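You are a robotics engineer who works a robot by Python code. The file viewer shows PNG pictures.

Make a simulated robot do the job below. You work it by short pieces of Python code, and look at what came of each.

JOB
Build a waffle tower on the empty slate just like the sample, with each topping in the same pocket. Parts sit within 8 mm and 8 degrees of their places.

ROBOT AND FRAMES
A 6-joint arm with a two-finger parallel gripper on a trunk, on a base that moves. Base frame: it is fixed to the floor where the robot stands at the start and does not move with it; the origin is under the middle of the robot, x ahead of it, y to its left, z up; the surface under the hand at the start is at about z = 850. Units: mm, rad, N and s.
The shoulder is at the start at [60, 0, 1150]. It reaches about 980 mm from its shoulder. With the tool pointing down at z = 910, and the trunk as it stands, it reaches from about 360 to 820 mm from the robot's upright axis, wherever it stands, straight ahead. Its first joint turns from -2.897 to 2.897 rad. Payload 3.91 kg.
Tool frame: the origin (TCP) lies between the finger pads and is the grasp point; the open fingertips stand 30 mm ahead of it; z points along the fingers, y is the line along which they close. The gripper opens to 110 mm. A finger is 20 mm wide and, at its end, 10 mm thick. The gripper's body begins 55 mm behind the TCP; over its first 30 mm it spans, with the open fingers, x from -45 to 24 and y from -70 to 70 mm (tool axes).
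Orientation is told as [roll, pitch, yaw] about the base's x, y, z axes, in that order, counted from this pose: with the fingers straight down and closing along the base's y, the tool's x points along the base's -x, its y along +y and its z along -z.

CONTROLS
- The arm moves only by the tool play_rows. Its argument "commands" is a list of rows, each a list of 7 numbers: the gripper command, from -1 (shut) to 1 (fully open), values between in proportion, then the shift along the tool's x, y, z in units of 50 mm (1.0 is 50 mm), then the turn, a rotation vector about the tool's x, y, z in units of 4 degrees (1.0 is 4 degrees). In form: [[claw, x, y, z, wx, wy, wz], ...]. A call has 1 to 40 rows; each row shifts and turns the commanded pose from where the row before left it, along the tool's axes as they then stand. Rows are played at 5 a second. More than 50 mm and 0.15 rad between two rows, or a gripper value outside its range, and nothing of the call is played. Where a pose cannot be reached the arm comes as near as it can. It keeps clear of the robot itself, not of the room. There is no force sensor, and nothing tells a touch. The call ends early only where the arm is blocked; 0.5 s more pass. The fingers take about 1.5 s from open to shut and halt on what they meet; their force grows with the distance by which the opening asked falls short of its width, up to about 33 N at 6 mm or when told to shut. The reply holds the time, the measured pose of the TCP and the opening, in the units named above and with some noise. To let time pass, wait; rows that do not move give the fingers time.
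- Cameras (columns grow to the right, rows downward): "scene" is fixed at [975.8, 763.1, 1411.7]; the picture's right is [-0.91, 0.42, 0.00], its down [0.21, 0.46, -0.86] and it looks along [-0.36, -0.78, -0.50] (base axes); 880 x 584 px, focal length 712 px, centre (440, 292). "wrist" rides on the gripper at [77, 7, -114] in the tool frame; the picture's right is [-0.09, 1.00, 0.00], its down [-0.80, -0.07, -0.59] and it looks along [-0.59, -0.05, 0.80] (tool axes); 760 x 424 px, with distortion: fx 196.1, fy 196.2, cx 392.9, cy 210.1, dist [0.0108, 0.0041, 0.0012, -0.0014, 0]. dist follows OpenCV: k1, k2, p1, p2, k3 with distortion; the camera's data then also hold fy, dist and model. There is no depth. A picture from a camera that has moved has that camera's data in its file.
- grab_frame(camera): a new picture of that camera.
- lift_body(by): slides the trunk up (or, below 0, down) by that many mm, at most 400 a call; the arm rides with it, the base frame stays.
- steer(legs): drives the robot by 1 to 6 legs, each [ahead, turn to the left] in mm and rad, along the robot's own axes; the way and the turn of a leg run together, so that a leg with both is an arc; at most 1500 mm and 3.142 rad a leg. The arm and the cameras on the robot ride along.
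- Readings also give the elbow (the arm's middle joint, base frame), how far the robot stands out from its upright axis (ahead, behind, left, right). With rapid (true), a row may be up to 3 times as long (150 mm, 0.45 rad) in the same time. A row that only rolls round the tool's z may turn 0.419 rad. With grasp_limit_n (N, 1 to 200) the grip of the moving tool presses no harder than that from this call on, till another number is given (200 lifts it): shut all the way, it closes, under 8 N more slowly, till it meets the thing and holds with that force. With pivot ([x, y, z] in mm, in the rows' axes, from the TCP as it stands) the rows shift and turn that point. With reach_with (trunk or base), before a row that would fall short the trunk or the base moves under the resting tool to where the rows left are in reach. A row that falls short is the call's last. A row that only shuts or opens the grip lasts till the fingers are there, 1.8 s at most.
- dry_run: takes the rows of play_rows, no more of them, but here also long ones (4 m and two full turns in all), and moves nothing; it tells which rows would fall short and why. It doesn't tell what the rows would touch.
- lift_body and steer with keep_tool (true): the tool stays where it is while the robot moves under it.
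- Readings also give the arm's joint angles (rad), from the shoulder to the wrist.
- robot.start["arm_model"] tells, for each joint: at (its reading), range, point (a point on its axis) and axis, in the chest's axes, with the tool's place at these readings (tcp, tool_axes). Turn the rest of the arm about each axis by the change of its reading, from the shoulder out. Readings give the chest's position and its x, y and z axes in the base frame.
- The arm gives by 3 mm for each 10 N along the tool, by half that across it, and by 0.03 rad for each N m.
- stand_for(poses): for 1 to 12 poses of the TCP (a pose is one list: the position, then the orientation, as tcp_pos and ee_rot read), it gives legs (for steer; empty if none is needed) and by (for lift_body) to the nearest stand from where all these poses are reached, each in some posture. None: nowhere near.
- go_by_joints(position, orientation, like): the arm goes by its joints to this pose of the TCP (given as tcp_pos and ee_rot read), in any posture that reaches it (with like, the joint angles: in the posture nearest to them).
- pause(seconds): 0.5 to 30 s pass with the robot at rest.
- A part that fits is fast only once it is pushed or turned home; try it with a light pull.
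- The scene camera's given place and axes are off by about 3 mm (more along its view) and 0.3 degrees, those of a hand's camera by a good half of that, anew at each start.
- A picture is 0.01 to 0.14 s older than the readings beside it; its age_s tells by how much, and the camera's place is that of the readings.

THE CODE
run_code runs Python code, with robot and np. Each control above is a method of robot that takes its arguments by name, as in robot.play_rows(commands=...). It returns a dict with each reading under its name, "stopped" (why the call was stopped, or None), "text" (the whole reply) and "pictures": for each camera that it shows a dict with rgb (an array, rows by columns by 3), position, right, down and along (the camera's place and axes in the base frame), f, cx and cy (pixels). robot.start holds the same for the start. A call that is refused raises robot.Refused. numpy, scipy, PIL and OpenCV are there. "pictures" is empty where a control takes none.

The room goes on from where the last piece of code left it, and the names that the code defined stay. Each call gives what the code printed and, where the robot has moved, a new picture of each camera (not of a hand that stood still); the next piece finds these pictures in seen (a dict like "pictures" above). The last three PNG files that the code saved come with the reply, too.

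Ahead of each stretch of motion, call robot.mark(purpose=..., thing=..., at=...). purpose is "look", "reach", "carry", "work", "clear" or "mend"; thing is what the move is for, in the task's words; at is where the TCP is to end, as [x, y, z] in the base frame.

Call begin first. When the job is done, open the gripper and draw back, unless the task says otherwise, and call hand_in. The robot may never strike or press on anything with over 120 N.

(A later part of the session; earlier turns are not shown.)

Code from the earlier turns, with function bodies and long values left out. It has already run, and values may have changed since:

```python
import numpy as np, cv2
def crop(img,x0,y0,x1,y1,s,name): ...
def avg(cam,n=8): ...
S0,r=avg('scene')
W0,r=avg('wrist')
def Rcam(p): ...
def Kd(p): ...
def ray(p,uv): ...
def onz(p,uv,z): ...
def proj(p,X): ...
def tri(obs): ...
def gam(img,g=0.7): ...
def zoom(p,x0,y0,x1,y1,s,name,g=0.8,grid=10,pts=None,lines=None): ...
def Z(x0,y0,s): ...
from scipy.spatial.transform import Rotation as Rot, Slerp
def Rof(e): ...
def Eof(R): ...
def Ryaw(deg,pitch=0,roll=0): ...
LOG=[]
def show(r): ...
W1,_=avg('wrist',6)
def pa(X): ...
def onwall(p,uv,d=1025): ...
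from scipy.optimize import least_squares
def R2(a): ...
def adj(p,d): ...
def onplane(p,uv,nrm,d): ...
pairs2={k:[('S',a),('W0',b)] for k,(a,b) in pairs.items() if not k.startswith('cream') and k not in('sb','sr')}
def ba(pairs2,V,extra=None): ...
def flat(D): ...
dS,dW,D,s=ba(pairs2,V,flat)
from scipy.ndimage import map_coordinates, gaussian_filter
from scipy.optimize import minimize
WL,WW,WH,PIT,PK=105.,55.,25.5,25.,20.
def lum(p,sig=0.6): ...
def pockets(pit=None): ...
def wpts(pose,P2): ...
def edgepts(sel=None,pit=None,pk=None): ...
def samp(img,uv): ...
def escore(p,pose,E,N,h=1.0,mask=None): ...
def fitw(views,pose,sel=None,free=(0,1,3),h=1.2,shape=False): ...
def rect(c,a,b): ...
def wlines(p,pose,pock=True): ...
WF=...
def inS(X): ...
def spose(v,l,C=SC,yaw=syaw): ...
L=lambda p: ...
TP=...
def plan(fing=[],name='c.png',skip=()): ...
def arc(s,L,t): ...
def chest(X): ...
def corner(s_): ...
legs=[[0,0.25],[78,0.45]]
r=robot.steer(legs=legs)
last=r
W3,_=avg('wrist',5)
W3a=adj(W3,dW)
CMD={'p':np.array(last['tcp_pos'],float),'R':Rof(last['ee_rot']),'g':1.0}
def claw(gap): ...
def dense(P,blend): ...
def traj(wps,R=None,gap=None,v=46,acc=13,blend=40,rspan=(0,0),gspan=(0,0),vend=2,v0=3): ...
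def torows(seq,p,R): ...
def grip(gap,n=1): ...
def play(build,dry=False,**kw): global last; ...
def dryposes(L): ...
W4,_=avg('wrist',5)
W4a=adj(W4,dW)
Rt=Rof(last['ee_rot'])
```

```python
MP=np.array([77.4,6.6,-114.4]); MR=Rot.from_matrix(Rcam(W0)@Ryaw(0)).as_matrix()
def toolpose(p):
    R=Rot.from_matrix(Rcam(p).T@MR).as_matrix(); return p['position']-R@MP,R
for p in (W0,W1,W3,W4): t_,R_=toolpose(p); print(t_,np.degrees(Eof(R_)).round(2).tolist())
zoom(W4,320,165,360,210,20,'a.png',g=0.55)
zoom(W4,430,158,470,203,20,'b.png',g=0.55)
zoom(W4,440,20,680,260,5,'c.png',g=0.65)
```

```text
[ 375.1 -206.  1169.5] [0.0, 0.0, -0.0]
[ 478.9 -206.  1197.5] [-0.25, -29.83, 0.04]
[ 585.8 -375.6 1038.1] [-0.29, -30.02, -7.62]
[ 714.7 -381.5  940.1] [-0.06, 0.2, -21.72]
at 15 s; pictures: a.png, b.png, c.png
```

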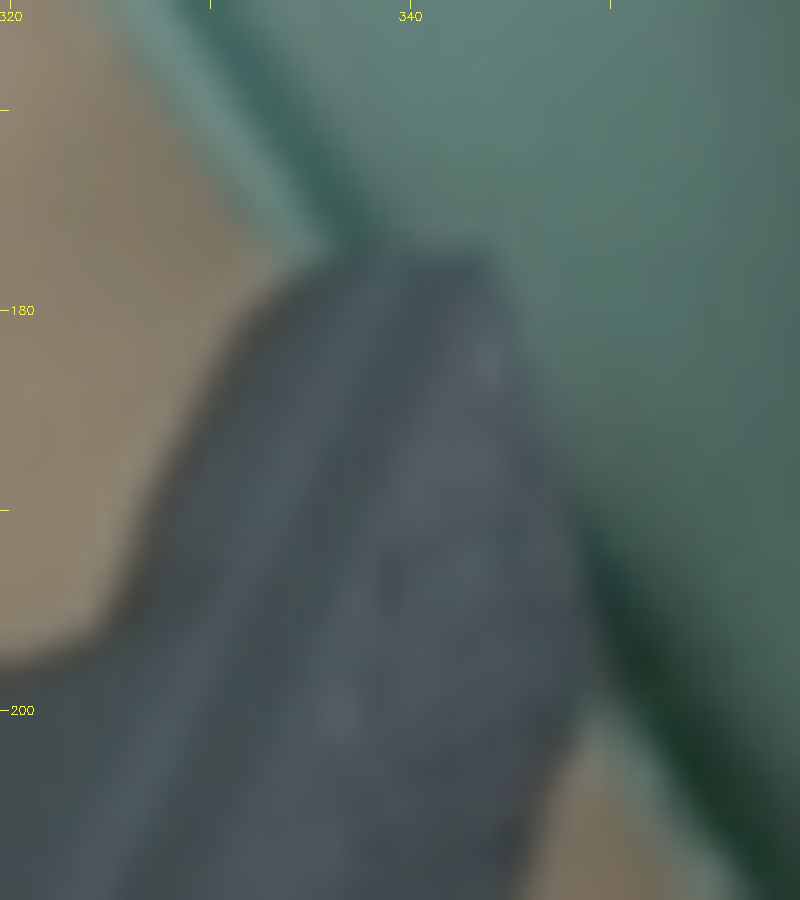

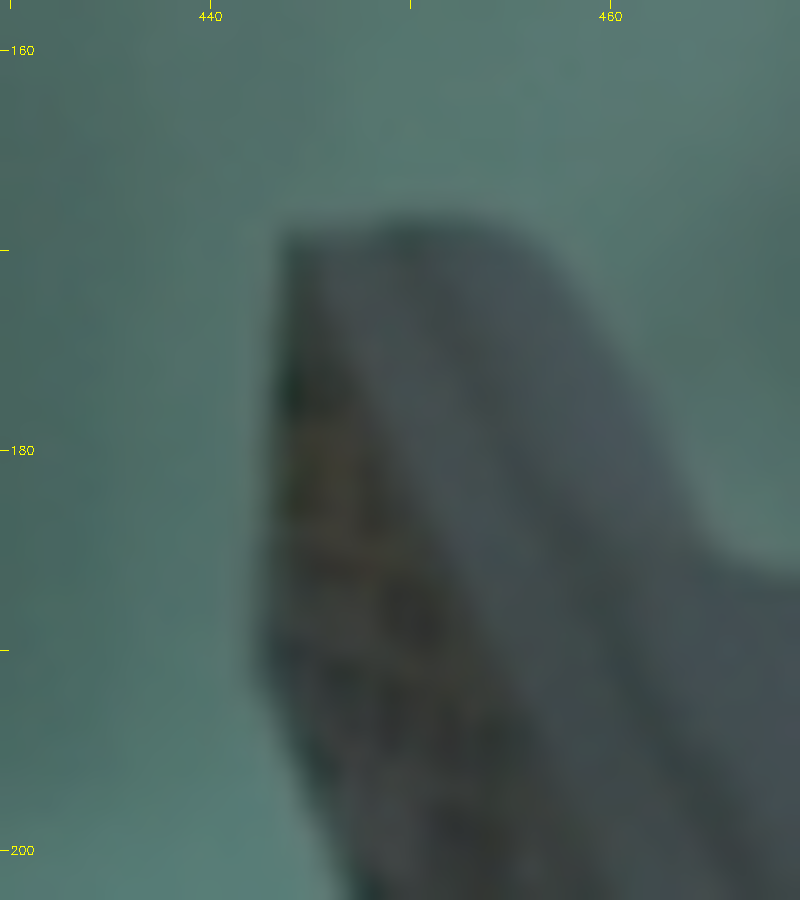

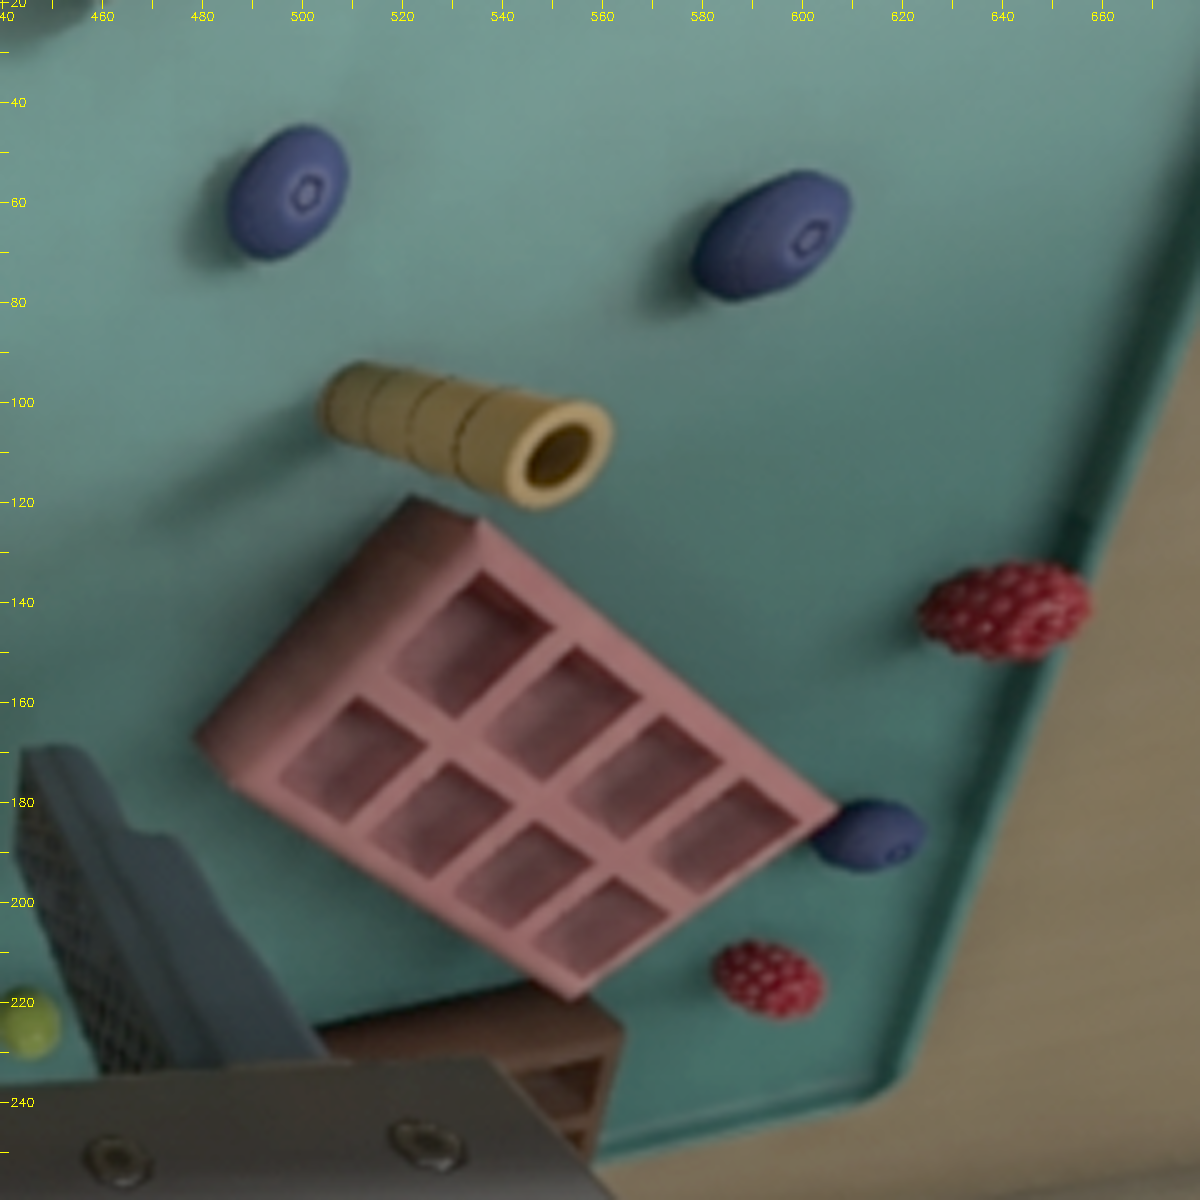

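```python
print(last['pictures'].keys())
for i in range(4):
    g=robot.grab_frame(camera='wrist'); p=g['pictures']['wrist']; t_,R_=toolpose(p); print(p['position'],t_,np.degrees(Eof(R_)).round(2).tolist(),p['age_s'])
t_,R_=toolpose(seen['wrist']); print('seen',t_)
AM=robot.start['arm_model']
def fk(q,cpos,cax):
    T=np.eye(4)
    for i in range(7):
        ax=np.array(AM['axis'][i]); 
        if not ax.any(): continue
        Rj=Rot.from_rotvec(ax/np.linalg.norm(ax)*(q[i]-AM['at'][i])).as_matrix(); pt=np.array(AM['point'][i]); M=np.eye(4); M[:3,:3]=Rj; M[:3,3]=pt-Rj@pt; T=T@M
    C=np.array(cax); 
    return np.array(cpos)+C@(T[:3,:3]@AM['tcp']+T[:3,3]), C@T[:3,:3]@np.array(AM['tool_axes']).T
print(last['text'])
for C in (np.array(last['chest axes']),np.array(last['chest axes']).T):
    t_,R_=fk(last['joint angles'],last['chest position'],C); print(t_,np.degrees(Eof(R_)).round(2).tolist())
```

```text
dict_keys([])
[ 645.7 -346.8 1054.8] [ 714.7 -381.5  940.1] [-0.06, 0.2, -21.72] 0.091
[ 645.7 -346.8 1054.8] [ 714.7 -381.5  940.1] [-0.06, 0.2, -21.72] 0.091
[ 645.7 -346.8 1054.8] [ 714.7 -381.5  940.1] [-0.06, 0.2, -21.72] 0.091
[ 645.7 -346.8 1054.8] [ 714.7 -381.5  940.1] [-0.06, 0.2, -21.72] 0.091
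seen [ 714.7 -381.5  940.1]
t: 14.9
tcp_pos: [713.0, -379.8, 940.2]
ee_rot: [0.003, 0.006, -0.38]
finger_gap: 76.5
joint angles: [0.333, 0.557, 0.0, 1.576, 0.002, 1.012, -0.098]
elbow: [419.2, -228.1, 1310.0]
joints allow a turn about the tool's z of: [2.967, -2.793]
trunk travel left (down, up): [-415.0, 195.0]
robot x, y, heading: [142.5, -108.2, -0.141]
stands out: [659.0, 260.0, 263.0, 263.0]
chest position: [141.6, -106.3, 990.3]
chest axes: [[0.9895, -0.1444, -0.0002], [0.1444, 0.9895, 0.0], [0.0002, -0.0001, 1.0]]
[ 766.9 -205.1  939.9] [0.11, 0.17, -5.22]
[ 712.5 -379.6  939.7] [0.11, 0.2, -21.82]
at 15 s; pictures: none, as the robot has not moved
```

```python
fa=Z(320,165,20); fb=Z(430,158,20)
TIPS=[(109.9,[(323.3,178.7),(330.0,199.5),(466.0,168.0),(463.2,189.3)]),(76.3,[fa(492,250),fa(598,690),fb(280,228),fb(250,665)])]
def camfrom(t,R,m,base=W0):
    Rc=Rot.from_rotvec(m[3:6]).as_matrix().T@MR@R.T
    return dict({k:base[k] for k in('f','fy','cx','cy','dist','rgb')},position=np.array(t)+R@m[:3],right=Rc[0],down=Rc[1],along=Rc[2])
def tipres(m,hw=10,zt=30,go=0):
    c=camfrom(np.zeros(3),np.eye(3),m); o=[]
    for g,uv in TIPS:
        h=g/2+go; o.append((proj(c,[[hw,-h,zt],[-hw,-h,zt],[hw,h,zt],[-hw,h,zt]])-uv).ravel())
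    return np.concatenate(o)
s=least_squares(lambda x:np.r_[tipres(x[:6],x[6],30,x[7])/.3,x[3:6]/np.radians(.2),(x[6]-10)/.5,x[7]/.5],np.r_[MP,0,0,0,10,0])
print(s.x[:3],np.degrees(s.x[3:6]).round(2).tolist(),s.x[6:].round(2).tolist(),s.fun[:16]*.3)
# add close views to the joint fit
w4=Z(440,20,5)
V={'S':S0,'W0':W0,'W1':W1,'W3':W3,'W4':W4}
GC=np.array([[-47,-22],[47,-22],[47,22],[-47,22.]])
WOBS=[]
for c,ks in (('S',list(WF)),('W1',['G1','G2','C1','G3']),('W0',['G1','G2']),('W3',['C1','G3']),('W4',['G3','P'])):
    p=adj(V[c],dS if c=='S' else dW)
    for k in ks:
        q0=np.array(WF[k])+([2,1,3,0] if c=='W4' else 0)
        q,sc_=fitw([p],q0,free=(0,1,2,3) if c in('W3','W4') or k in('G1','G2','C1') and c=='W1' else (0,1,3)); print(c,k,q,round(sc_,2))
        WOBS.append((c,k,proj(p,wpts(q,GC))))
POBS={k:list(v) for k,v in pairs2.items() if k[0]!='G'}
for k,uv in {'b2':w4(288,193),'bD':w4(771,236),'wA':w4(559,454),'rC':w4(1004,611),'rB':w4(768,979)}.items(): POBS[k].append(('W4',uv))
```

```text
[  76.4    5.3 -108.5] [0.03, 0.01, -0.05] [9.73, 0.28] [-0.3  0.3 -0.   0.2  0.1 -0.7 -0.3  0.3  0.1  0.2  0.2 -0.9  0.1  0.2  0.1  0.4]
S G1 [ 572.8 -197.6  882.7   -7. ] 0.27
S G2 [ 581.5 -298.1  882.7   31.3] 0.22
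S C1 [ 583.  -408.   882.7   -4.3] 0.32
S G3 [ 710.9 -383.7  882.7  -21.8] 0.33
S P [ 788.6 -256.8  882.7   32.5] 0.33
S C2 [ 881.9 -297.7  882.7   80.2] 0.44
W1 G1 [ 573.1 -197.3  883.5   -6.7] 0.53
W1 G2 [ 582.3 -297.   883.7   31.7] 0.44
W1 C1 [ 581.9 -403.9  887.6   -3.7] 0.43
W1 G3 [ 712.7 -381.9  882.7  -21.8] 0.27
W0 G1 [ 574.4 -197.2  882.7   -6.7] 0.32
W0 G2 [ 583.5 -297.1  882.7   31.8] 0.25
W3 C1 [ 581.7 -404.   886.3   -3.3] 0.71
W3 G3 [ 709.4 -379.9  885.5  -21.9] 0.47
W4 G3 [ 713.7 -380.3  886.9  -21.8] 0.72
W4 P [ 791.5 -253.7  885.1   32.8] 0.71
at 15 s; pictures: none, as the robot has not moved
```

```python
TPOSE={'W0':(np.array([375.2,-205.6,1169.4]),Ryaw(0)),'W1':(np.array([477.3,-205.3,1197.6]),Ryaw(0,-29.9,-.1)),'W3':(np.array([585.3,-375.1,1037.2]),Rof(np.radians([-.15,-30.02,-7.72]))),'W4':(np.array([713.2,-380.2,940.0]),Rof(np.radians([.08,.25,-21.77])))}
def ba2():
    pk=list(POBS); wk=sorted({k for _,k,_ in WOBS}); vs=list(TPOSE)
    X0=np.array([D[k] if k in D else tri([(V[c],uv) for c,uv in POBS[k]])[0] for k in pk]); Q0=np.array([WF[k] for k in wk])
    nv=len(vs)
    def un(x):
        C={'S':adj(S0,x[:6])}
        for i,c in enumerate(vs):
            e=x[15+6*i:21+6*i]; C[c]=camfrom(TPOSE[c][0]+e[:3],Rot.from_rotvec(e[3:]).as_matrix()@TPOSE[c][1],x[6:12],V[c])
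        o=15+6*nv; return C,dict(zip(pk,x[o:o+3*len(pk)].reshape(-1,3))),dict(zip(wk,x[o+3*len(pk):].reshape(-1,4)))
    def res(x):
        C,X,Q=un(x); e=x[15:15+6*nv].reshape(-1,6)
        o=[x[:3]/np.array([3,3,5]),x[3:6]/np.radians(.3),(x[6:9]-[76.5,6.5,-114.2])/1.8,x[9:12]/np.radians(.2),(e[:,:3]/.6).ravel(),(e[:,3:]/np.radians(.12)).ravel(),
           tipres(x[6:12],x[12],x[13],x[14])/.35,[(x[12]-10)/.5,(x[13]-30)/1.,x[14]/.5]]
        for c in C:
            idx=[(k,uv) for k in pk for cc,uv in POBS[k] if cc==c]
            if idx: o.append(((proj(C[c],[X[k] for k,_ in idx])-np.array([u for _,u in idx]))/.5).ravel())
        for c,k,uv in WOBS: o.append(((proj(C[c],wpts(Q[k],GC))-uv)/.3).ravel())
        for grp in (['epA','epB','epC','epD','papA','papB'],['eslA','eslB','eslC','eslD','slateA','slateB'],['b1','b2','bB','bC','bD'],['r1','rA','rB','rC']):
            z=np.array([X[k][2] for k in grp]); o.append((z-z.mean())/.4)
        z=np.array([Q[k][2] for k in wk]); o.append((z-z.mean())/.1)
        return np.concatenate(o)
    s=least_squares(res,np.r_[dS,MP,0,0,0,10,30,0,np.zeros(6*nv),X0.ravel(),Q0.ravel()],loss='soft_l1',x_scale='jac',max_nfev=25)
    x=s.x; print('scene',x[:3],np.degrees(x[3:6]).round(2).tolist(),'mount',x[6:9],np.degrees(x[9:12]).round(2).tolist(),'finger',x[12:15],'rms',np.std(s.fun).round(2))
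    for i,c in enumerate(vs): e=x[15+6*i:21+6*i]; print(c,e[:3],np.degrees(e[3:]).round(2).tolist())
    return x,*un(x)
xb,CB,XB,QB=ba2()
for k in QB: print(k,QB[k])
for k in XB: print(k,XB[k],end='; ')
```

```text
scene [-3.   0.5  1.4] [0.02, -0.17, -0.19] mount [  77.1    5.7 -110.6] [-0.02, -0.08, -0.12] finger [ 9.8 29.1  0.7] rms 0.41
W0 [-0.   0.   0.5] [0.02, -0.07, 0.07]
W1 [-0.5  0.1  0.1] [-0.08, 0.08, -0.01]
W3 [ 0.4  0.  -0.1] [0.01, -0.02, -0.01]
W4 [ 0.  -0.2 -0.3] [-0.01, -0.01, -0.02]
C1 [ 585.6 -404.5  880.6   -3.4]
C2 [ 882.9 -294.1  880.6   80.4]
G1 [ 574.4 -196.5  880.6   -6.6]
G2 [ 583.6 -295.9  880.6   31.7]
G3 [ 712.9 -380.1  880.6  -21.8]
P [ 790.  -254.   880.6   32.8]
b1 [ 500.8 -308.6  862.3]; w1 [ 512.9 -247.4  909.7]; g1 [ 655.4 -228.3  864.6]; r1 [ 671.5 -170.6  864.1]; b2 [ 676.  -274.3  862.2]; sw1 [464.6 219.7 988.6]; sw2 [467.3 244.4 988.6]; slateA [577.5  93.8 863.7]; slateB [429.7 361.8 864. ]; papA [549.8 134.  865.8]; papB [458.3 322.  865.7]; topA [552.5 195.  941.9]; topB [454.8 261.3 941.7]; eslA [619.8 133.3 863.7]; eslB [696.7 371.1 863.9]; epA [662.8 158.6 865.6]; epB [717.5 327.2 865.8]; epC [824.7 292.7 865.9]; epD [770.1 123.8 865.7]; eslC [866.6 316.3 864. ]; eslD [790.8  79.5 863.8]; cream [ 874.8 -425.5  863.6]; gA [ 908.1 -392.7  864.6]; gB [ 814.4 -360.8  864.4]; bB [ 822.5 -395.7  862.2]; bC [ 846.3 -183.1  862.2]; bD [ 715.5 -210.2  862.3]; rA [ 797.  -436.8  864.2]; rB [ 880.5 -199.4  864.2]; rC [ 799.2 -169.5  864.3]; wA [ 711.4 -265.8  909.4];
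at 15 s; pictures: none, as the robot has not moved
```

```python
MOUNT=xb[6:12].copy(); dS=xb[:6].copy(); TIPZ=29.0
for k in QB: WF[k]=QB[k].copy()
for k,kk in {'cream':'cream','gA':'gA','gB':'gB','gC':'g1','bB':'bB','bC':'bC','bD':'bD','bE':'b2','bF':'b1','rA':'rA','rB':'rB','rC':'rC','rD':'r1','wA':'wA','wB':'w1'}.items(): TP[k]=XB[kk].copy()
TP['bA']=TP['bA']+[1,2,-2.8]
ep=np.array([XB[k] for k in('epA','epB','epC','epD')]); EC=ep.mean(0); d=(ep[1]-ep[0])+(ep[2]-ep[3]); EY=np.degrees(np.arctan2(d[1],d[0]))-90; print(EC,EY)
def slate(u,v,z=0): X=EC+R2(np.radians(EY))@[u,v,0]; return np.array([X[0],X[1],z])
def inE(X): return ((np.atleast_2d(X)-EC)@R2(np.radians(EY)))[:,:2]
MPN=np.array([76.3,6.1,-114.3])
VIEWS=[]
def look(n=3):
    p,_=avg('wrist',n); R1=Rot.from_matrix(Rcam(p).T@MR); t1=p['position']-R1.as_matrix()@MPN
    t=.5*(t1+np.array(last['tcp_pos'])); R=Rot.concatenate([R1,Rot.from_matrix(Rof(last['ee_rot']))]).mean().as_matrix()
    c=camfrom(t,R,MOUNT,p); c['t']=t; c['R']=R; c['cmd']=dict(CMD); c['gap']=last['finger_gap']; VIEWS.append(c)
    print('  pose-cmd',t-CMD['p'],np.degrees(Rot.from_matrix(R@CMD['R'].T).as_rotvec()).round(2).tolist(),' cam-read',t1-last['tcp_pos'])
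    return c
def scene(n=3): return adj(avg('scene',n)[0],dS)
g=WF['G3']; BIAS=np.array([.7,.6,0])
play(lambda:traj([np.r_[g[:2],895]-BIAS],Ryaw(g[3]),v=20)+grip(0),grasp_limit_n=14)
c=look(); print(fitw([c],g,free=(0,1,2,3)))
assert 50<last['finger_gap']<58
T=slate(0,58.5,904.5)
robot.mark(purpose='carry',thing='golden waffle, bottom layer',at=T.tolist())
play(lambda:traj([np.r_[CMD['p'][:2],988],np.r_[T[:2],975]-BIAS,np.r_[T[:2],922]-BIAS],Ryaw(EY),blend=55,rspan=(50,40)))
c=look()
q,s_=fitw([c],np.r_[c['t'][:2],c['t'][2]-14.4,EY],free=(0,1,2,3)); print(q,s_,inE(q[:3]))
paper=lambda:np.array([slate(u,v,865.5) for u,v in rect(0,113,177.5)])
zoom(c,130,40,560,260,3,'a.png',lines=wlines(c,q)+[proj(c,paper())])
```

```text
[743.7 225.6 865.7] -17.940240389414768
5 rows; t 17.5 tcp [712.6, -380.6, 896.0] err [0.4 0.1 1. ] rot err [0.24, 0.15, -0.0] gap 54.3 elbow [431.9, -235.0, 1299.3] q [0.335, 0.607, 0.0, 1.621, 0.002, 0.915, -0.099] 
  pose-cmd [-0.2  0.4  0.3] [0.15, 0.12, 0.03]  cam-read [-1.1  0.5 -1.4]
(array([ 712. , -380.1,  880.8,  -21.8]), np.float64(0.5701243216632699))
22 rows; t 22.4 tcp [761.0, 281.5, 922.4] err [-0.1  0.9  0.4] rot err [-0.02, 0.31, -0.16] gap 54.3 elbow [466.5, 73.0, 1225.8] q [-0.759, 0.855, 0.0, 1.08, 0.003, 1.211, 0.929] 
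  pose-cmd [0.4 0.3 0.4] [-0.04, 0.31, -0.12]  cam-read [ 0.9 -1.   0. ]
[761.8 281.  906.6 -18.1] 0.5675560210085973 [[ 0.1 58.2]]
at 22 s; pictures: scene, wrist, a.png
```

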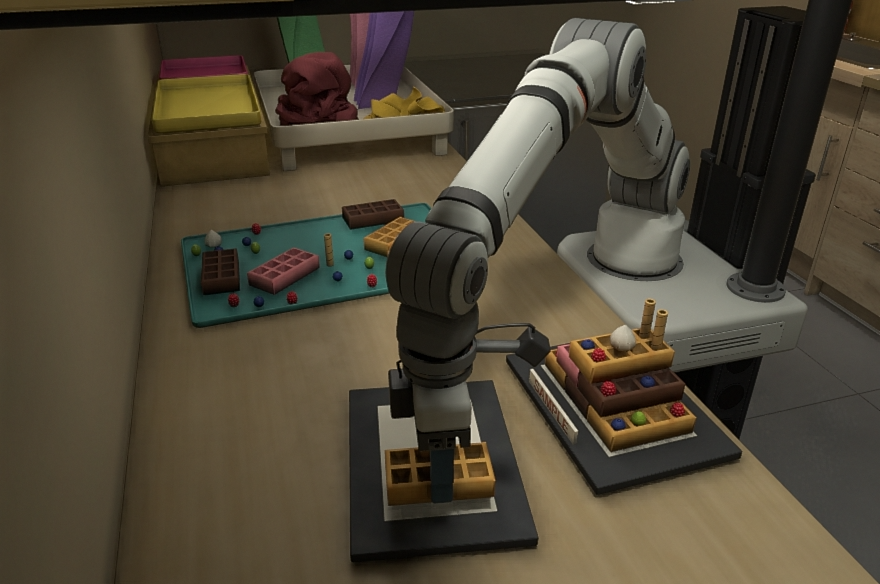

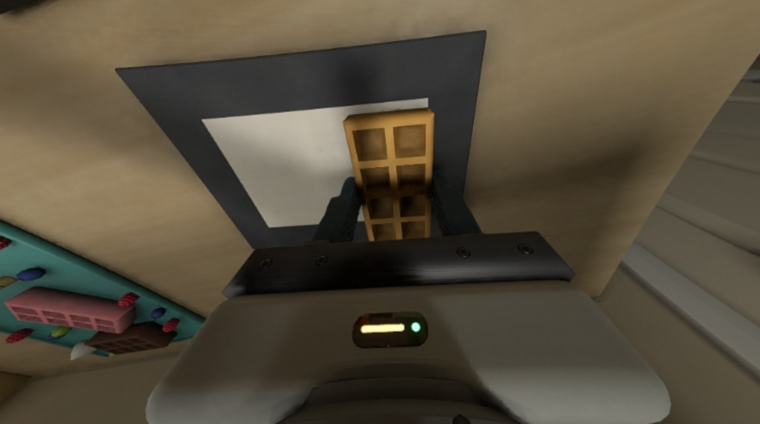

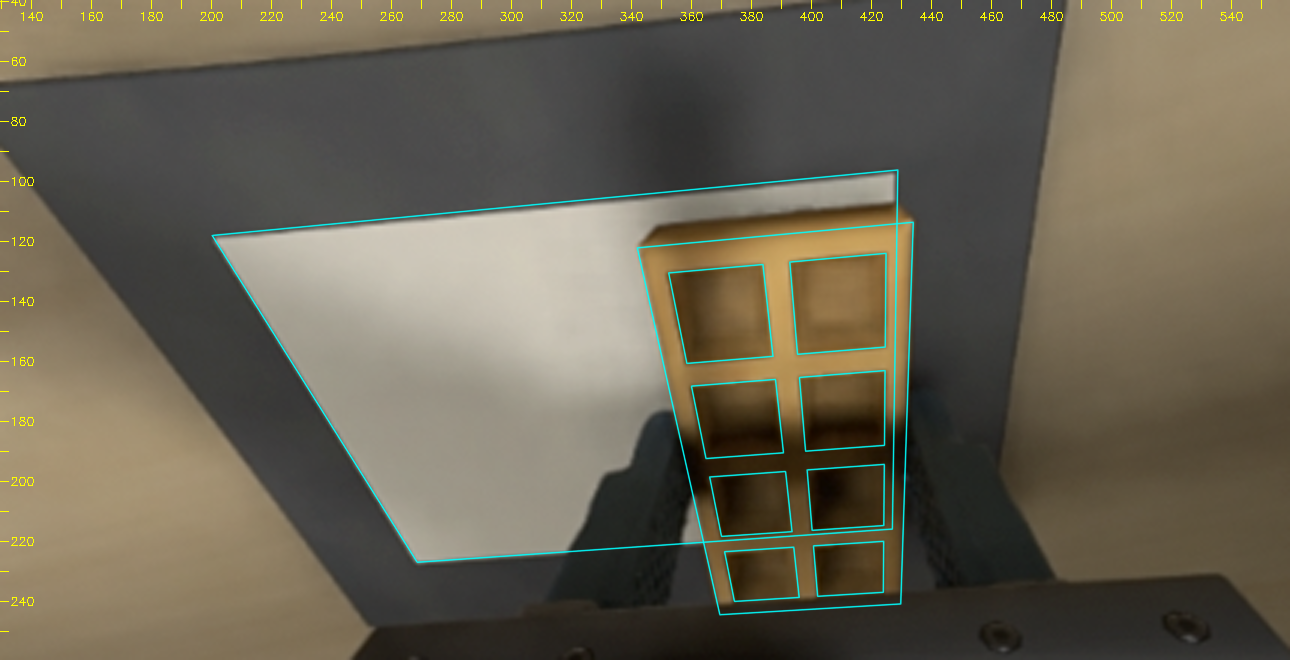

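```python
def edgefit(p,A,B,n=15,rng=4,pol=1,t0=.08,t1=.92,img=None):
    """sub-pixel edge points along projected 3D segment A-B"""
    I=lum(p,0.5) if img is None else img; out=[]
    for t in np.linspace(t0,t1,n):
        X=A+(B-A)*t; u=proj(p,[X,X+(B-A)*.01]); d=u[1]-u[0]; d/=np.linalg.norm(d); nn=np.array([-d[1],d[0]])
        s=np.linspace(-rng,rng,8*rng+1); pr=np.mean([np.exp(samp(I,u[0]+s[:,None]*nn+d*k)) for k in(-1,0,1)],0); g=np.gradient(pr)*pol if pol else np.abs(np.gradient(pr))
        i=g.argmax(); w=np.clip(g-g[i]*.5,0,None)*(np.abs(s-s[i])<1.5); out.append(u[0]+nn*(w@s)/w.sum())
    return np.array(out)
pp=paper(); E=[(0,-1,edgefit(c,pp[3],pp[0],pol=0,t0=.45,t1=.95)),(0,-1,edgefit(c,pp[3],pp[0],pol=0,t0=.03,t1=.2,n=5)),(1,-1,edgefit(c,pp[0],pp[1],pol=0)),(0,1,edgefit(c,pp[1],pp[2],pol=0,t0=.03,t1=.28,n=8)),(1,1,edgefit(c,pp[2],pp[3],pol=0,t0=.945,t1=.985,n=4))]
for z in (864,865,866):
    print(z,[ (ax,sg,inE(onz(c,uv,z))[:,ax].mean().round(1),inE(onz(c,uv,z))[:,ax].std().round(2)) for ax,sg,uv in E])
# bottom edge of the held waffle (near end)
b=wpts(q,[[-52.5,-27.5],[-52.5,27.5]])-[0,0,25.5]; uv=edgefit(c,b[0],b[1],pol=0,t0=.15,t1=.85)
ux=R2(np.radians(q[3]))[:,0]
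for off in (52.5,52,51): print(off,q[2]-onplane(c,uv,ux,q[:3]@ux-off)[:,2].mean())
S=scene(); zoom(S,365,420,515,530,8,'a.png',lines=wlines(S,q,False)+[proj(S,wpts(q,rect(0,WL,WW))-[0,0,25.5]),proj(S,paper())])
```

```text
864 [(0, -1, np.float64(-55.6), np.float64(0.03)), (0, -1, np.float64(-55.5), np.float64(0.06)), (1, -1, np.float64(-90.3), np.float64(0.06)), (0, 1, np.float64(57.9), np.float64(0.14)), (1, 1, np.float64(88.1), np.float64(0.02))]
865 [(0, -1, np.float64(-55.7), np.float64(0.03)), (0, -1, np.float64(-55.6), np.float64(0.06)), (1, -1, np.float64(-89.4), np.float64(0.06)), (0, 1, np.float64(57.1), np.float64(0.14)), (1, 1, np.float64(87.9), np.float64(0.02))]
866 [(0, -1, np.float64(-55.8), np.float64(0.03)), (0, -1, np.float64(-55.7), np.float64(0.06)), (1, -1, np.float64(-88.5), np.float64(0.06)), (0, 1, np.float64(56.3), np.float64(0.14)), (1, 1, np.float64(87.8), np.float64(0.02))]
52.5 25.08161038812193
52 28.199478032064007
51 34.43521331994759
at 22 s; pictures: a.png
```

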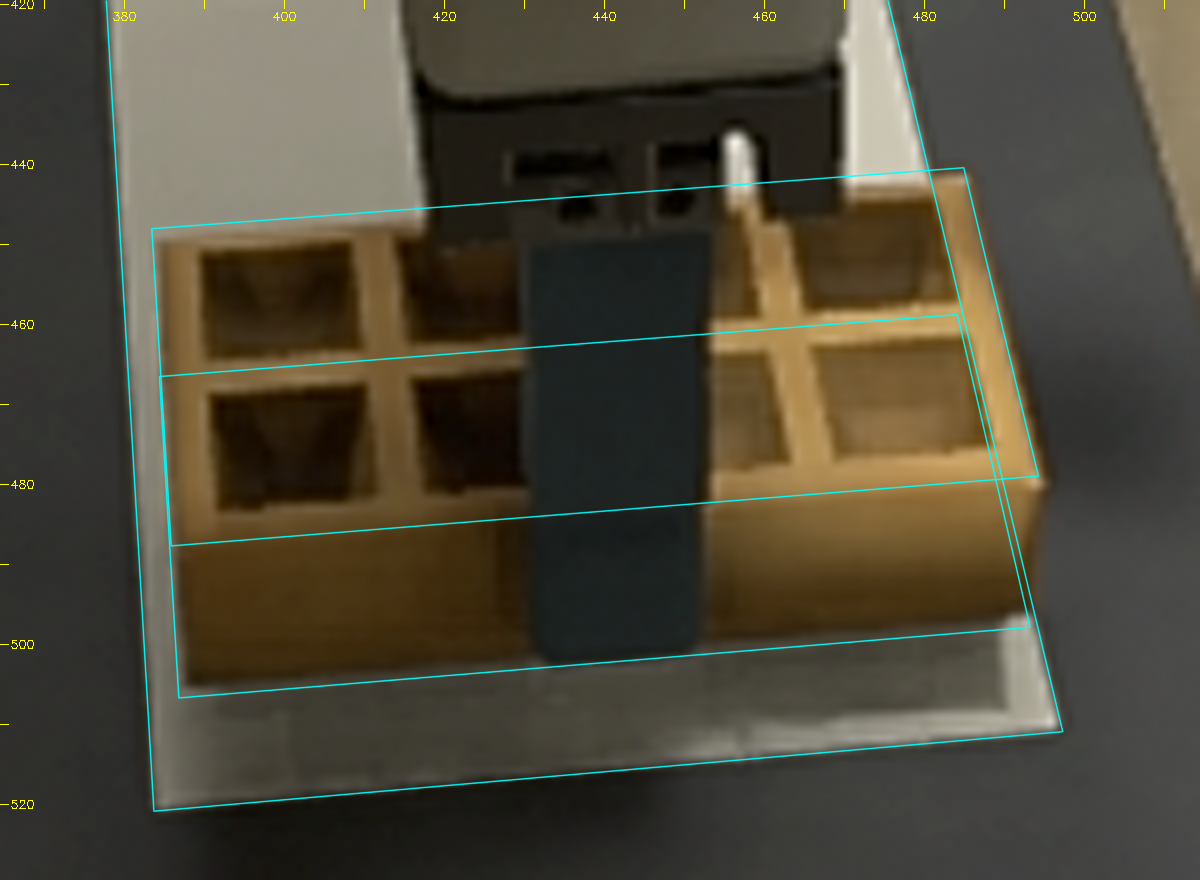

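```python
EC=slate(.6,-.6,865.2); PZ=865.2; WH=25.3
T=slate(0,58.5); d=(T-q[:3])[:2]
play(lambda:traj([np.r_[CMD['p'][:2]+d,904.5]],v=10,acc=8)+grip(68))
c=look(); q,s_=fitw([c],np.r_[T[:2],890.5,EY],free=(0,1,2,3)); print(q,s_,inE(q[:3])); PL={'b+':q}
robot.mark(purpose='clear',thing='golden waffle',at=[*CMD['p'][:2].tolist(),960])
g=WF['G1']; BIAS=np.array([.2,.3,.4])
robot.mark(purpose='reach',thing='second golden waffle',at=[g[0],g[1],895])
play(lambda:traj([np.r_[CMD['p'][:2],975],np.r_[g[:2],975]-BIAS,np.r_[g[:2],895.3]-BIAS],Ryaw(g[3]),gap=72,blend=48,rspan=(45,50),gspan=(45,60)))
c=look(); q,s_=fitw([c],g,free=(0,1,2,3)); print(q,s_,c['t'])
S=scene(); print('scene',fitw([S],PL['b+']))
```

```text
4 rows; t 23.5 tcp [760.5, 278.1, 905.7] err [-0.9 -2.1  1.2] rot err [-0.02, 0.31, -0.16] gap 68.7 elbow [471.2, 75.0, 1218.7] q [-0.757, 0.873, 0.0, 1.094, 0.003, 1.178, 0.927] 
  pose-cmd [ 0.3 -1.1  1.2] [-0.07, 0.34, -0.15]  cam-read [2.4 2.  0. ]
[761.5 279.  893.3 -18.2] 0.5721575393159002 [[-0.2 56.9]]
20 rows; t 27.9 tcp [574.8, -196.6, 894.8] err [ 0.6  0.2 -0.1] rot err [0.14, 0.21, -0.01] gap 72.0 elbow [325.4, -144.0, 1372.1] q [0.07, 0.23, 0.0, 2.257, 0.003, 0.656, -0.105] 
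  pose-cmd [ 1.3  0.1 -0.2] [0.1, 0.1, 0.07]  cam-read [ 1.3 -0.2 -0.2]
[ 574.6 -196.8  878.9   -6.5] 0.5437293166940897 [ 575.4 -196.7  894.7]
scene (array([763.2, 282.8, 893.3, -18.1]), np.float64(0.7780340344930619))
at 28 s; pictures: scene, wrist
```

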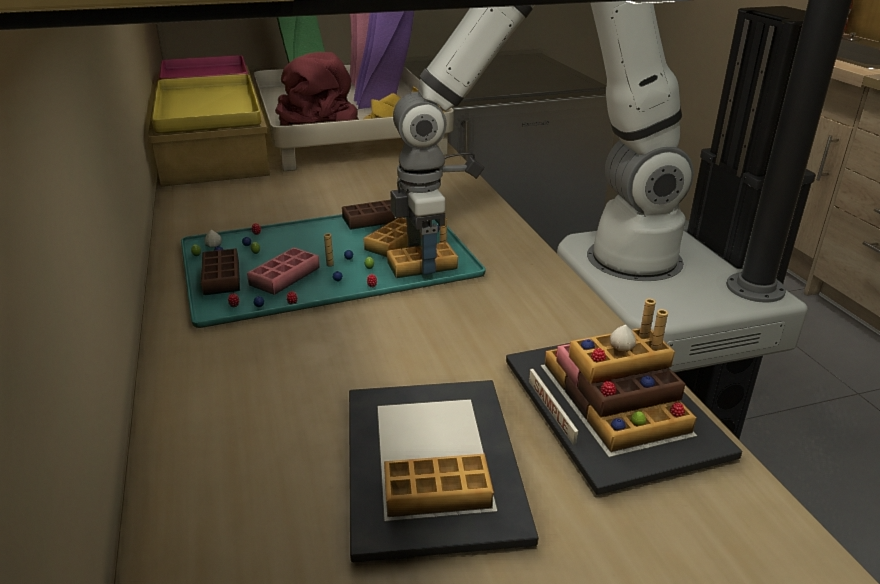

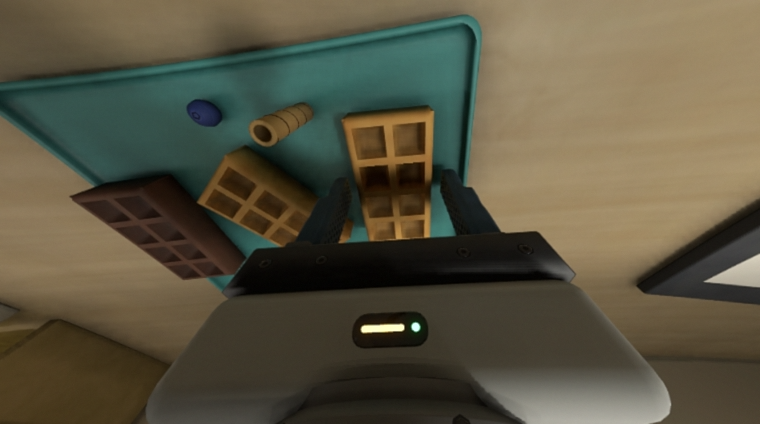

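```python
def vis(p,X):
    uv=proj(p,X); ok=(uv[:,0]>2)&(uv[:,1]>2)&(uv[:,0]<p['rgb'].shape[1]-3)&(uv[:,1]<p['rgb'].shape[0]-3)
    if 'dist' in p:
        ok&=~((uv[:,0]>215)&(uv[:,0]<580)&(uv[:,1]>244-(uv[:,0]-250)*.058))
        if 't' in p:
            h=p['gap']/2
            for sg in(-1,1):
                F=np.array([[x,sg*y,z] for x in(-11,11) for y,z in((h,30),(h+11,30),(h,-55),(h+21,-55),(h+19,3))]); hull=cv2.convexHull(proj(p,p['t']+F@p['R'].T).astype(np.float32))
                ok&=np.array([cv2.pointPolygonTest(hull,(float(a),float(b)),True)<-1 for a,b in uv])
    return ok
def fitw(views,pose,sel=None,free=(0,1,3),h=1.2,**k):
    pose=np.array(pose,float); free=list(free); E,N=edgepts(sel); M=[vis(p,wpts(pose,E)) for p in views]
    def f(x):
        q=pose.copy(); q[free]+=x
        return -sum(escore(p,q,E[m],N[m],h) for p,m in zip(views,M))
    nd=len(free); x=np.zeros(nd)
    for st in(1.,.4): x=minimize(f,x,method='Nelder-Mead',options=dict(initial_simplex=x+np.r_[np.zeros((1,nd)),np.eye(nd)*st],xatol=.01,fatol=1e-6,maxiter=1500)).x
    q=pose.copy(); q[free]+=x
    return q,round(float(-f(x)/len(views)),2)
def look(n=3,wc=.4):
    p,_=avg('wrist',n); R1=Rot.from_matrix(Rcam(p).T@MR); t1=p['position']-R1.as_matrix()@MPN
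    t=(1-wc)*.5*(t1+np.array(last['tcp_pos']))+wc*(CMD['p']+BIAS); R=Rot.concatenate([R1,Rot.from_matrix(Rof(last['ee_rot']))]).mean().as_matrix()
    c=camfrom(t,R,MOUNT,p); c['t']=t; c['R']=R; c['cmd']=dict(CMD); c['gap']=last['finger_gap']; VIEWS.append(c)
    print('  read-cmd',last['tcp_pos']-CMD['p'],'cam-cmd',t1-CMD['p'])
    return c
for c_ in VIEWS:
    q,s_=fitw([c_],np.r_[c_['t'][:2],c_['t'][2]-14.4,np.degrees(Eof(c_['R'])[2])],free=(0,1,2,3),h=.8); print(c_['R'].T@(q[:3]-c_['t']),s_)
q,s_=fitw([S],np.r_[PL['b+'][:2],890.5,EY]); print(q,inE(q[:3])); PL['b+']=q
BIAS=np.array([.4,0,.4])
play(lambda:grip(0),grasp_limit_n=14)
assert 50<last['finger_gap']<58
T=slate(0,-58.5,905)
robot.mark(purpose='carry',thing='second golden waffle, bottom layer',at=T.tolist())
play(lambda:traj([np.r_[CMD['p'][:2],975],np.r_[T[:2],975]-BIAS,np.r_[T[:2],920]-BIAS],Ryaw(EY),blend=50,rspan=(50,40)))
c=look()
q,s_=fitw([c],np.r_[c['t'][:2],c['t'][2]-14.8,EY],free=(0,1,2,3),h=.8); print(q,s_,inE(q[:3]))
q1,s_=fitw([c],PL['b+'],h=.8); print(q1,s_,inE(q1[:3]),fitw([c],PL['b+'],free=(0,1,2,3),h=.8))
zoom(c,280,60,660,260,3,'a.png',lines=wlines(c,q)+wlines(c,q1)+[proj(c,paper())])
```

```text
[ 0.1  0.1 14.5] 0.58
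[ 0.   0.1 14.6] 0.58
[-0.2 -0.1 13.2] 0.56
[ 1.3 -0.2 14.2] 0.52
[762.  280.1 890.5 -18.1] [[-0.  58.1]]
1 rows; t 29.5 tcp [575.5, -196.6, 896.1] err [1.3 0.2 1.2] rot err [0.14, 0.21, -0.01] gap 54.9 elbow [325.4, -144.0, 1372.1] q [0.07, 0.229, 0.0, 2.255, 0.003, 0.658, -0.105] 
16 rows; t 33.1 tcp [726.3, 168.5, 920.2] err [ 0.6 -0.7  0.6] rot err [0.02, 0.24, 0.35] gap 54.9 elbow [433.4, 10.3, 1291.5] q [-0.639, 0.627, 0.0, 1.508, 0.003, 1.011, 0.799] 
  read-cmd [ 0.6 -0.7  0.6] cam-cmd [ 0.2 -1.2  1.6]
[724.8 169.1 905.6 -17.6] 0.53 [[ -1.2 -59. ]]
[761.7 280.1 890.5 -18.1] 0.56 [[-0.3 58. ]] (array([761.1, 279.5, 891.4, -18. ]), 0.56)
at 33 s; pictures: scene, wrist, a.png
```

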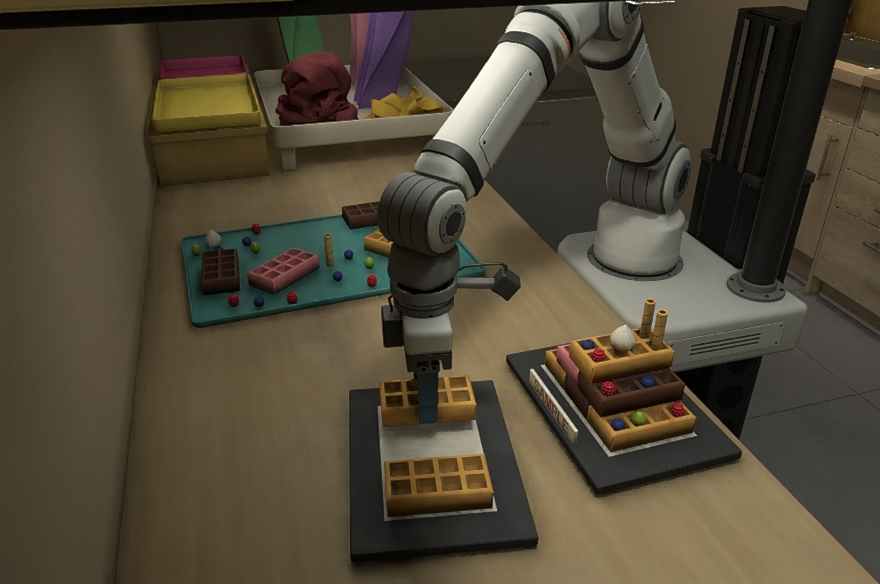

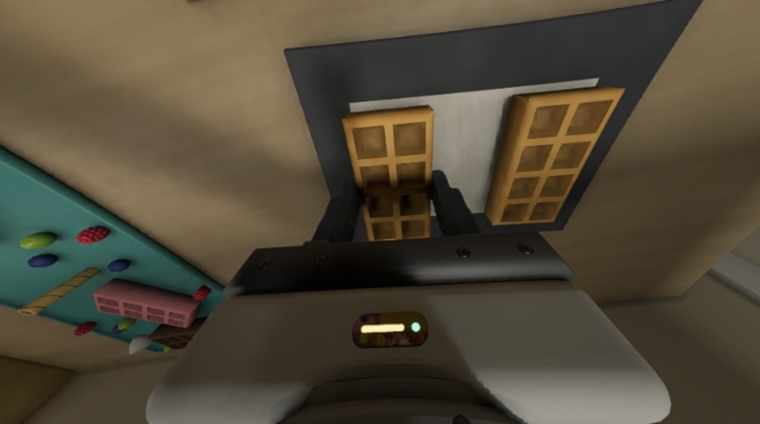

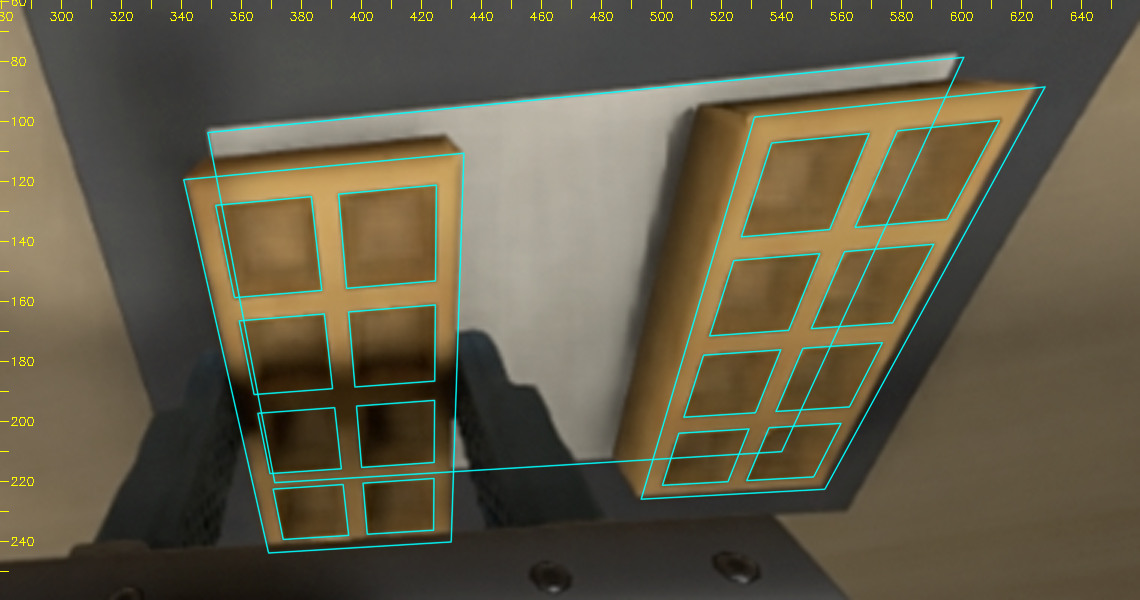

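```python
T=slate(-.1,-58.7); d=(T-q[:3])[:2]
play(lambda:traj([np.r_[CMD['p'][:2]+d,905.2]],Ryaw(EY-.3),v=10,acc=8)+grip(68))
c=look(); q,s_=fitw([c],np.r_[T[:2],891,EY],free=(0,1,2,3),h=.8); print(q,s_,inE(q[:3])); PL['b-']=q
g=WF['C1']
robot.mark(purpose='reach',thing='chocolate waffle',at=[g[0],g[1],895])
play(lambda:traj([np.r_[CMD['p'][:2],975],np.r_[g[:2],975]-BIAS,np.r_[g[:2],918]-BIAS],Ryaw(g[3]+90),gap=110,blend=45,rspan=(45,25),gspan=(45,80)))
c=look(); q,s_=fitw([c],g,free=(0,1,2,3),h=.8); print(q,s_,'in tool',c['R'].T@(q[:3]-c['t']))
S=scene(); 
for k in PL: qq=fitw([S],np.r_[PL[k][:2],890.7,EY])[0]; print(k,qq,inE(qq[:3]))
zoom(c,290,110,510,240,6,'a.png',g=.55,lines=wlines(c,q))
```

```text
4 rows; t 34.2 tcp [727.1, 168.4, 906.1] err [ 0.2 -0.7  0.9] rot err [-0.33, -0.07, 0.13] gap 67.9 elbow [440.1, 11.0, 1290.0] q [-0.641, 0.644, 0.0, 1.524, -0.005, 0.976, 0.815] 
  read-cmd [ 0.2 -0.7  0.9] cam-cmd [ 0.2 -0.7  0. ]
[725.8 168.9 891.2 -18.1] 0.54 [[ -0.3 -58.9]]
22 rows; t 39.0 tcp [585.0, -406.4, 919.3] err [-0.2 -1.9  1.7] rot err [0.02, 0.34, 0.04] gap 108.7 elbow [348.3, -226.9, 1344.7] q [0.501, 0.382, 0.0, 1.932, -0.003, 0.831, -2.155] 
  read-cmd [-0.2 -1.9  1.7] cam-cmd [ 0.4 -2.5  1.9]
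[ 585.1 -404.5  880.1   -3.4] 0.7 in tool [-1.2  0.2 38.8]
b+ [762.1 280.3 890.7 -18.1] [[ 0.  58.3]]
b- [726.  169.3 890.7 -18.1] [[ -0.1 -58.4]]
at 39 s; pictures: scene, wrist, a.png
```

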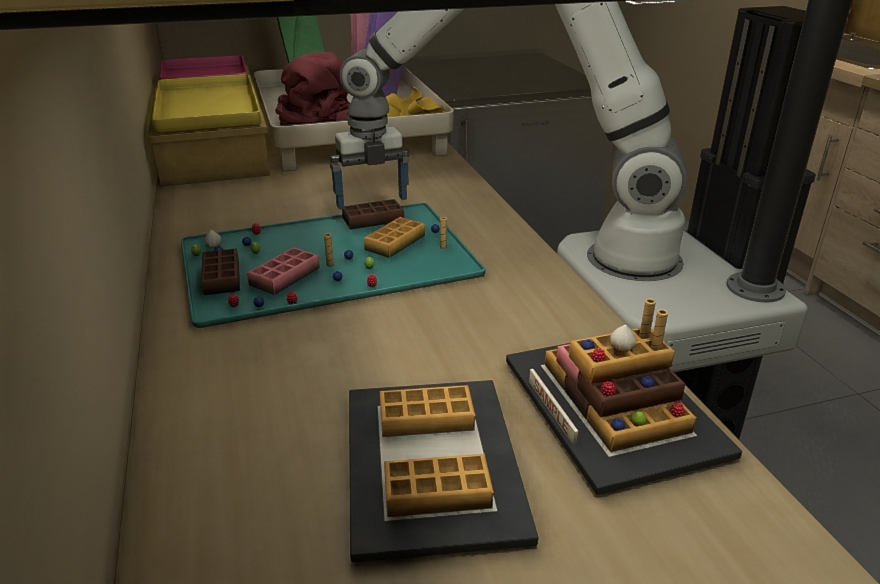

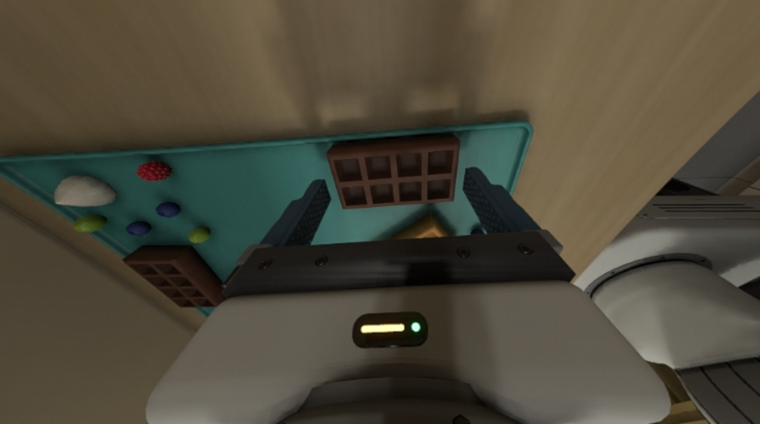

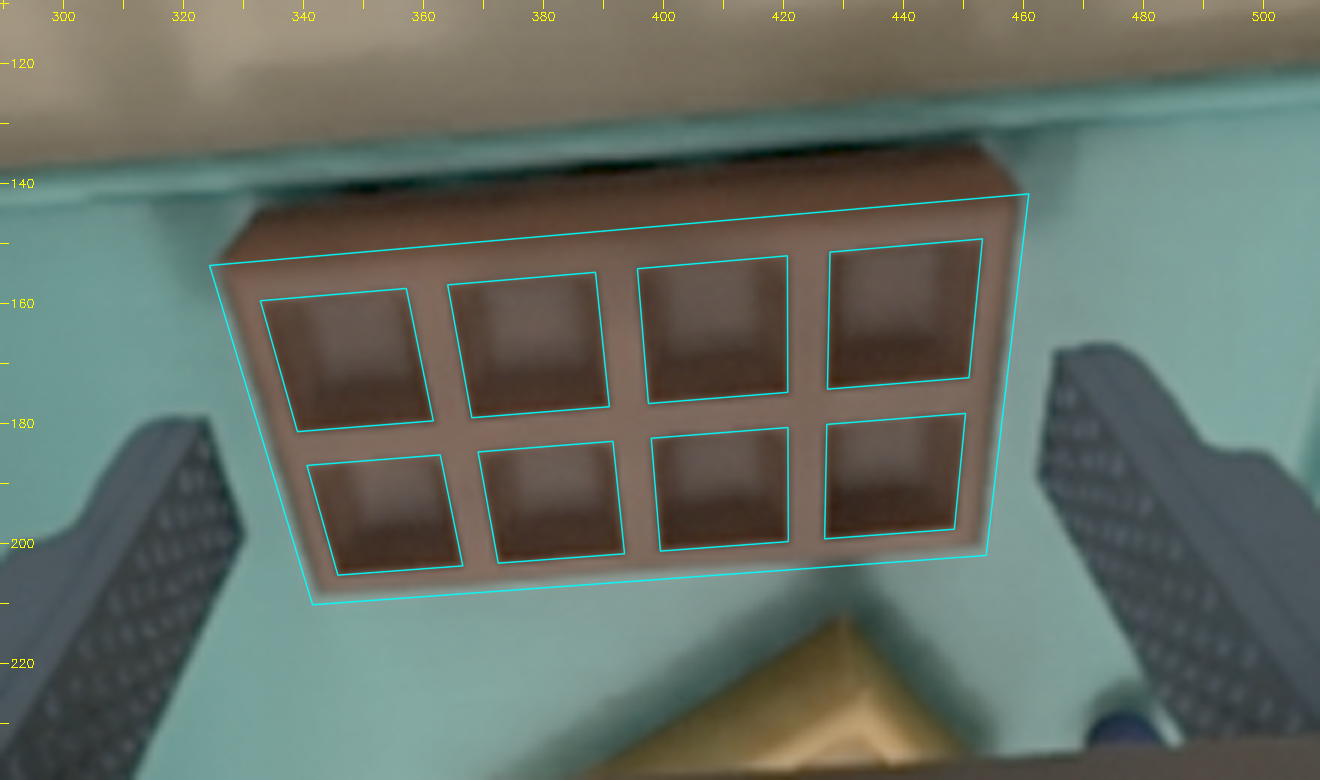

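```python
play(lambda:traj([np.r_[CMD['p'][:2]+[0,.8],894.6]],v=9,acc=8))
c=look(); q,s_=fitw([c],q+[0,0,.4,0],free=(0,1,2,3),h=.8); it=c['R'].T@(q[:3]-c['t']); print(q,s_,'in tool',it)
assert it[2]<17.5
play(lambda:grip(0),grasp_limit_n=14)
assert 100<last['finger_gap']<107.5
T=slate(0,0,905)
robot.mark(purpose='carry',thing='chocolate waffle, middle of the bottom layer',at=T.tolist())
play(lambda:traj([np.r_[CMD['p'][:2],985],np.r_[T[:2],985]-BIAS,np.r_[T[:2],939]-BIAS],Ryaw(EY+90),blend=48,rspan=(50,40)))
c=look()
q,s_=fitw([c],np.r_[c['t'][:2],c['t'][2]-14.8,EY],free=(0,1,2,3),h=.8); print(q,s_,inE(q[:3]),c['R'].T@(q[:3]-c['t']))
q1,s_=fitw([c],np.r_[PL['b-'][:2],890.8,EY],h=.8); print(q1,s_,inE(q1[:3]),fitw([c],q1,free=(0,1,2,3),h=.8))
zoom(c,280,40,520,260,5,'a.png',g=.65,lines=wlines(c,q)+wlines(c,q1)+wlines(c,np.r_[PL['b+'][:2],890.8,EY],False))
```

```text
4 rows; t 40.2 tcp [586.3, -405.4, 896.0] err [ 1.1 -1.7  1.4] rot err [0.01, 0.23, 0.04] gap 108.7 elbow [355.8, -235.3, 1340.2] q [0.499, 0.419, 0.0, 1.95, -0.003, 0.777, -2.152] 
  read-cmd [ 1.1 -1.7  1.4] cam-cmd [ 2.2 -2.6  3.5]
[ 584.8 -404.4  880.    -3.3] 0.73 in tool [-0.5  1.5 16.2]
1 rows; t 40.9 tcp [586.1, -404.3, 896.5] err [ 0.9 -0.6  1.9] rot err [0.01, 0.23, 0.04] gap 104.7 elbow [356.7, -232.5, 1338.2] q [0.499, 0.419, 0.0, 1.951, -0.003, 0.775, -2.154] 
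22 rows; t 45.7 tcp [745.2, 225.5, 940.8] err [1.5 0.7 2.2] rot err [0.13, -0.16, 0.25] gap 104.6 elbow [446.4, 40.4, 1269.0] q [-0.705, 0.71, 0.0, 1.3, 0.003, 1.129, -0.703] 
  read-cmd [1.5 0.7 2.2] cam-cmd [ 1.5 -0.2  2.8]
[745.  225.6 918.3 -17.6] 0.59 [[0.6 1. ]] [-0.6  0.  22. ]
[726.7 168.6 890.8 -18.1] 0.67 [[  0.7 -58.9]] (array([726.7, 168.5, 890.9, -18.1]), 0.67)
at 46 s; pictures: scene, wrist, a.png
```

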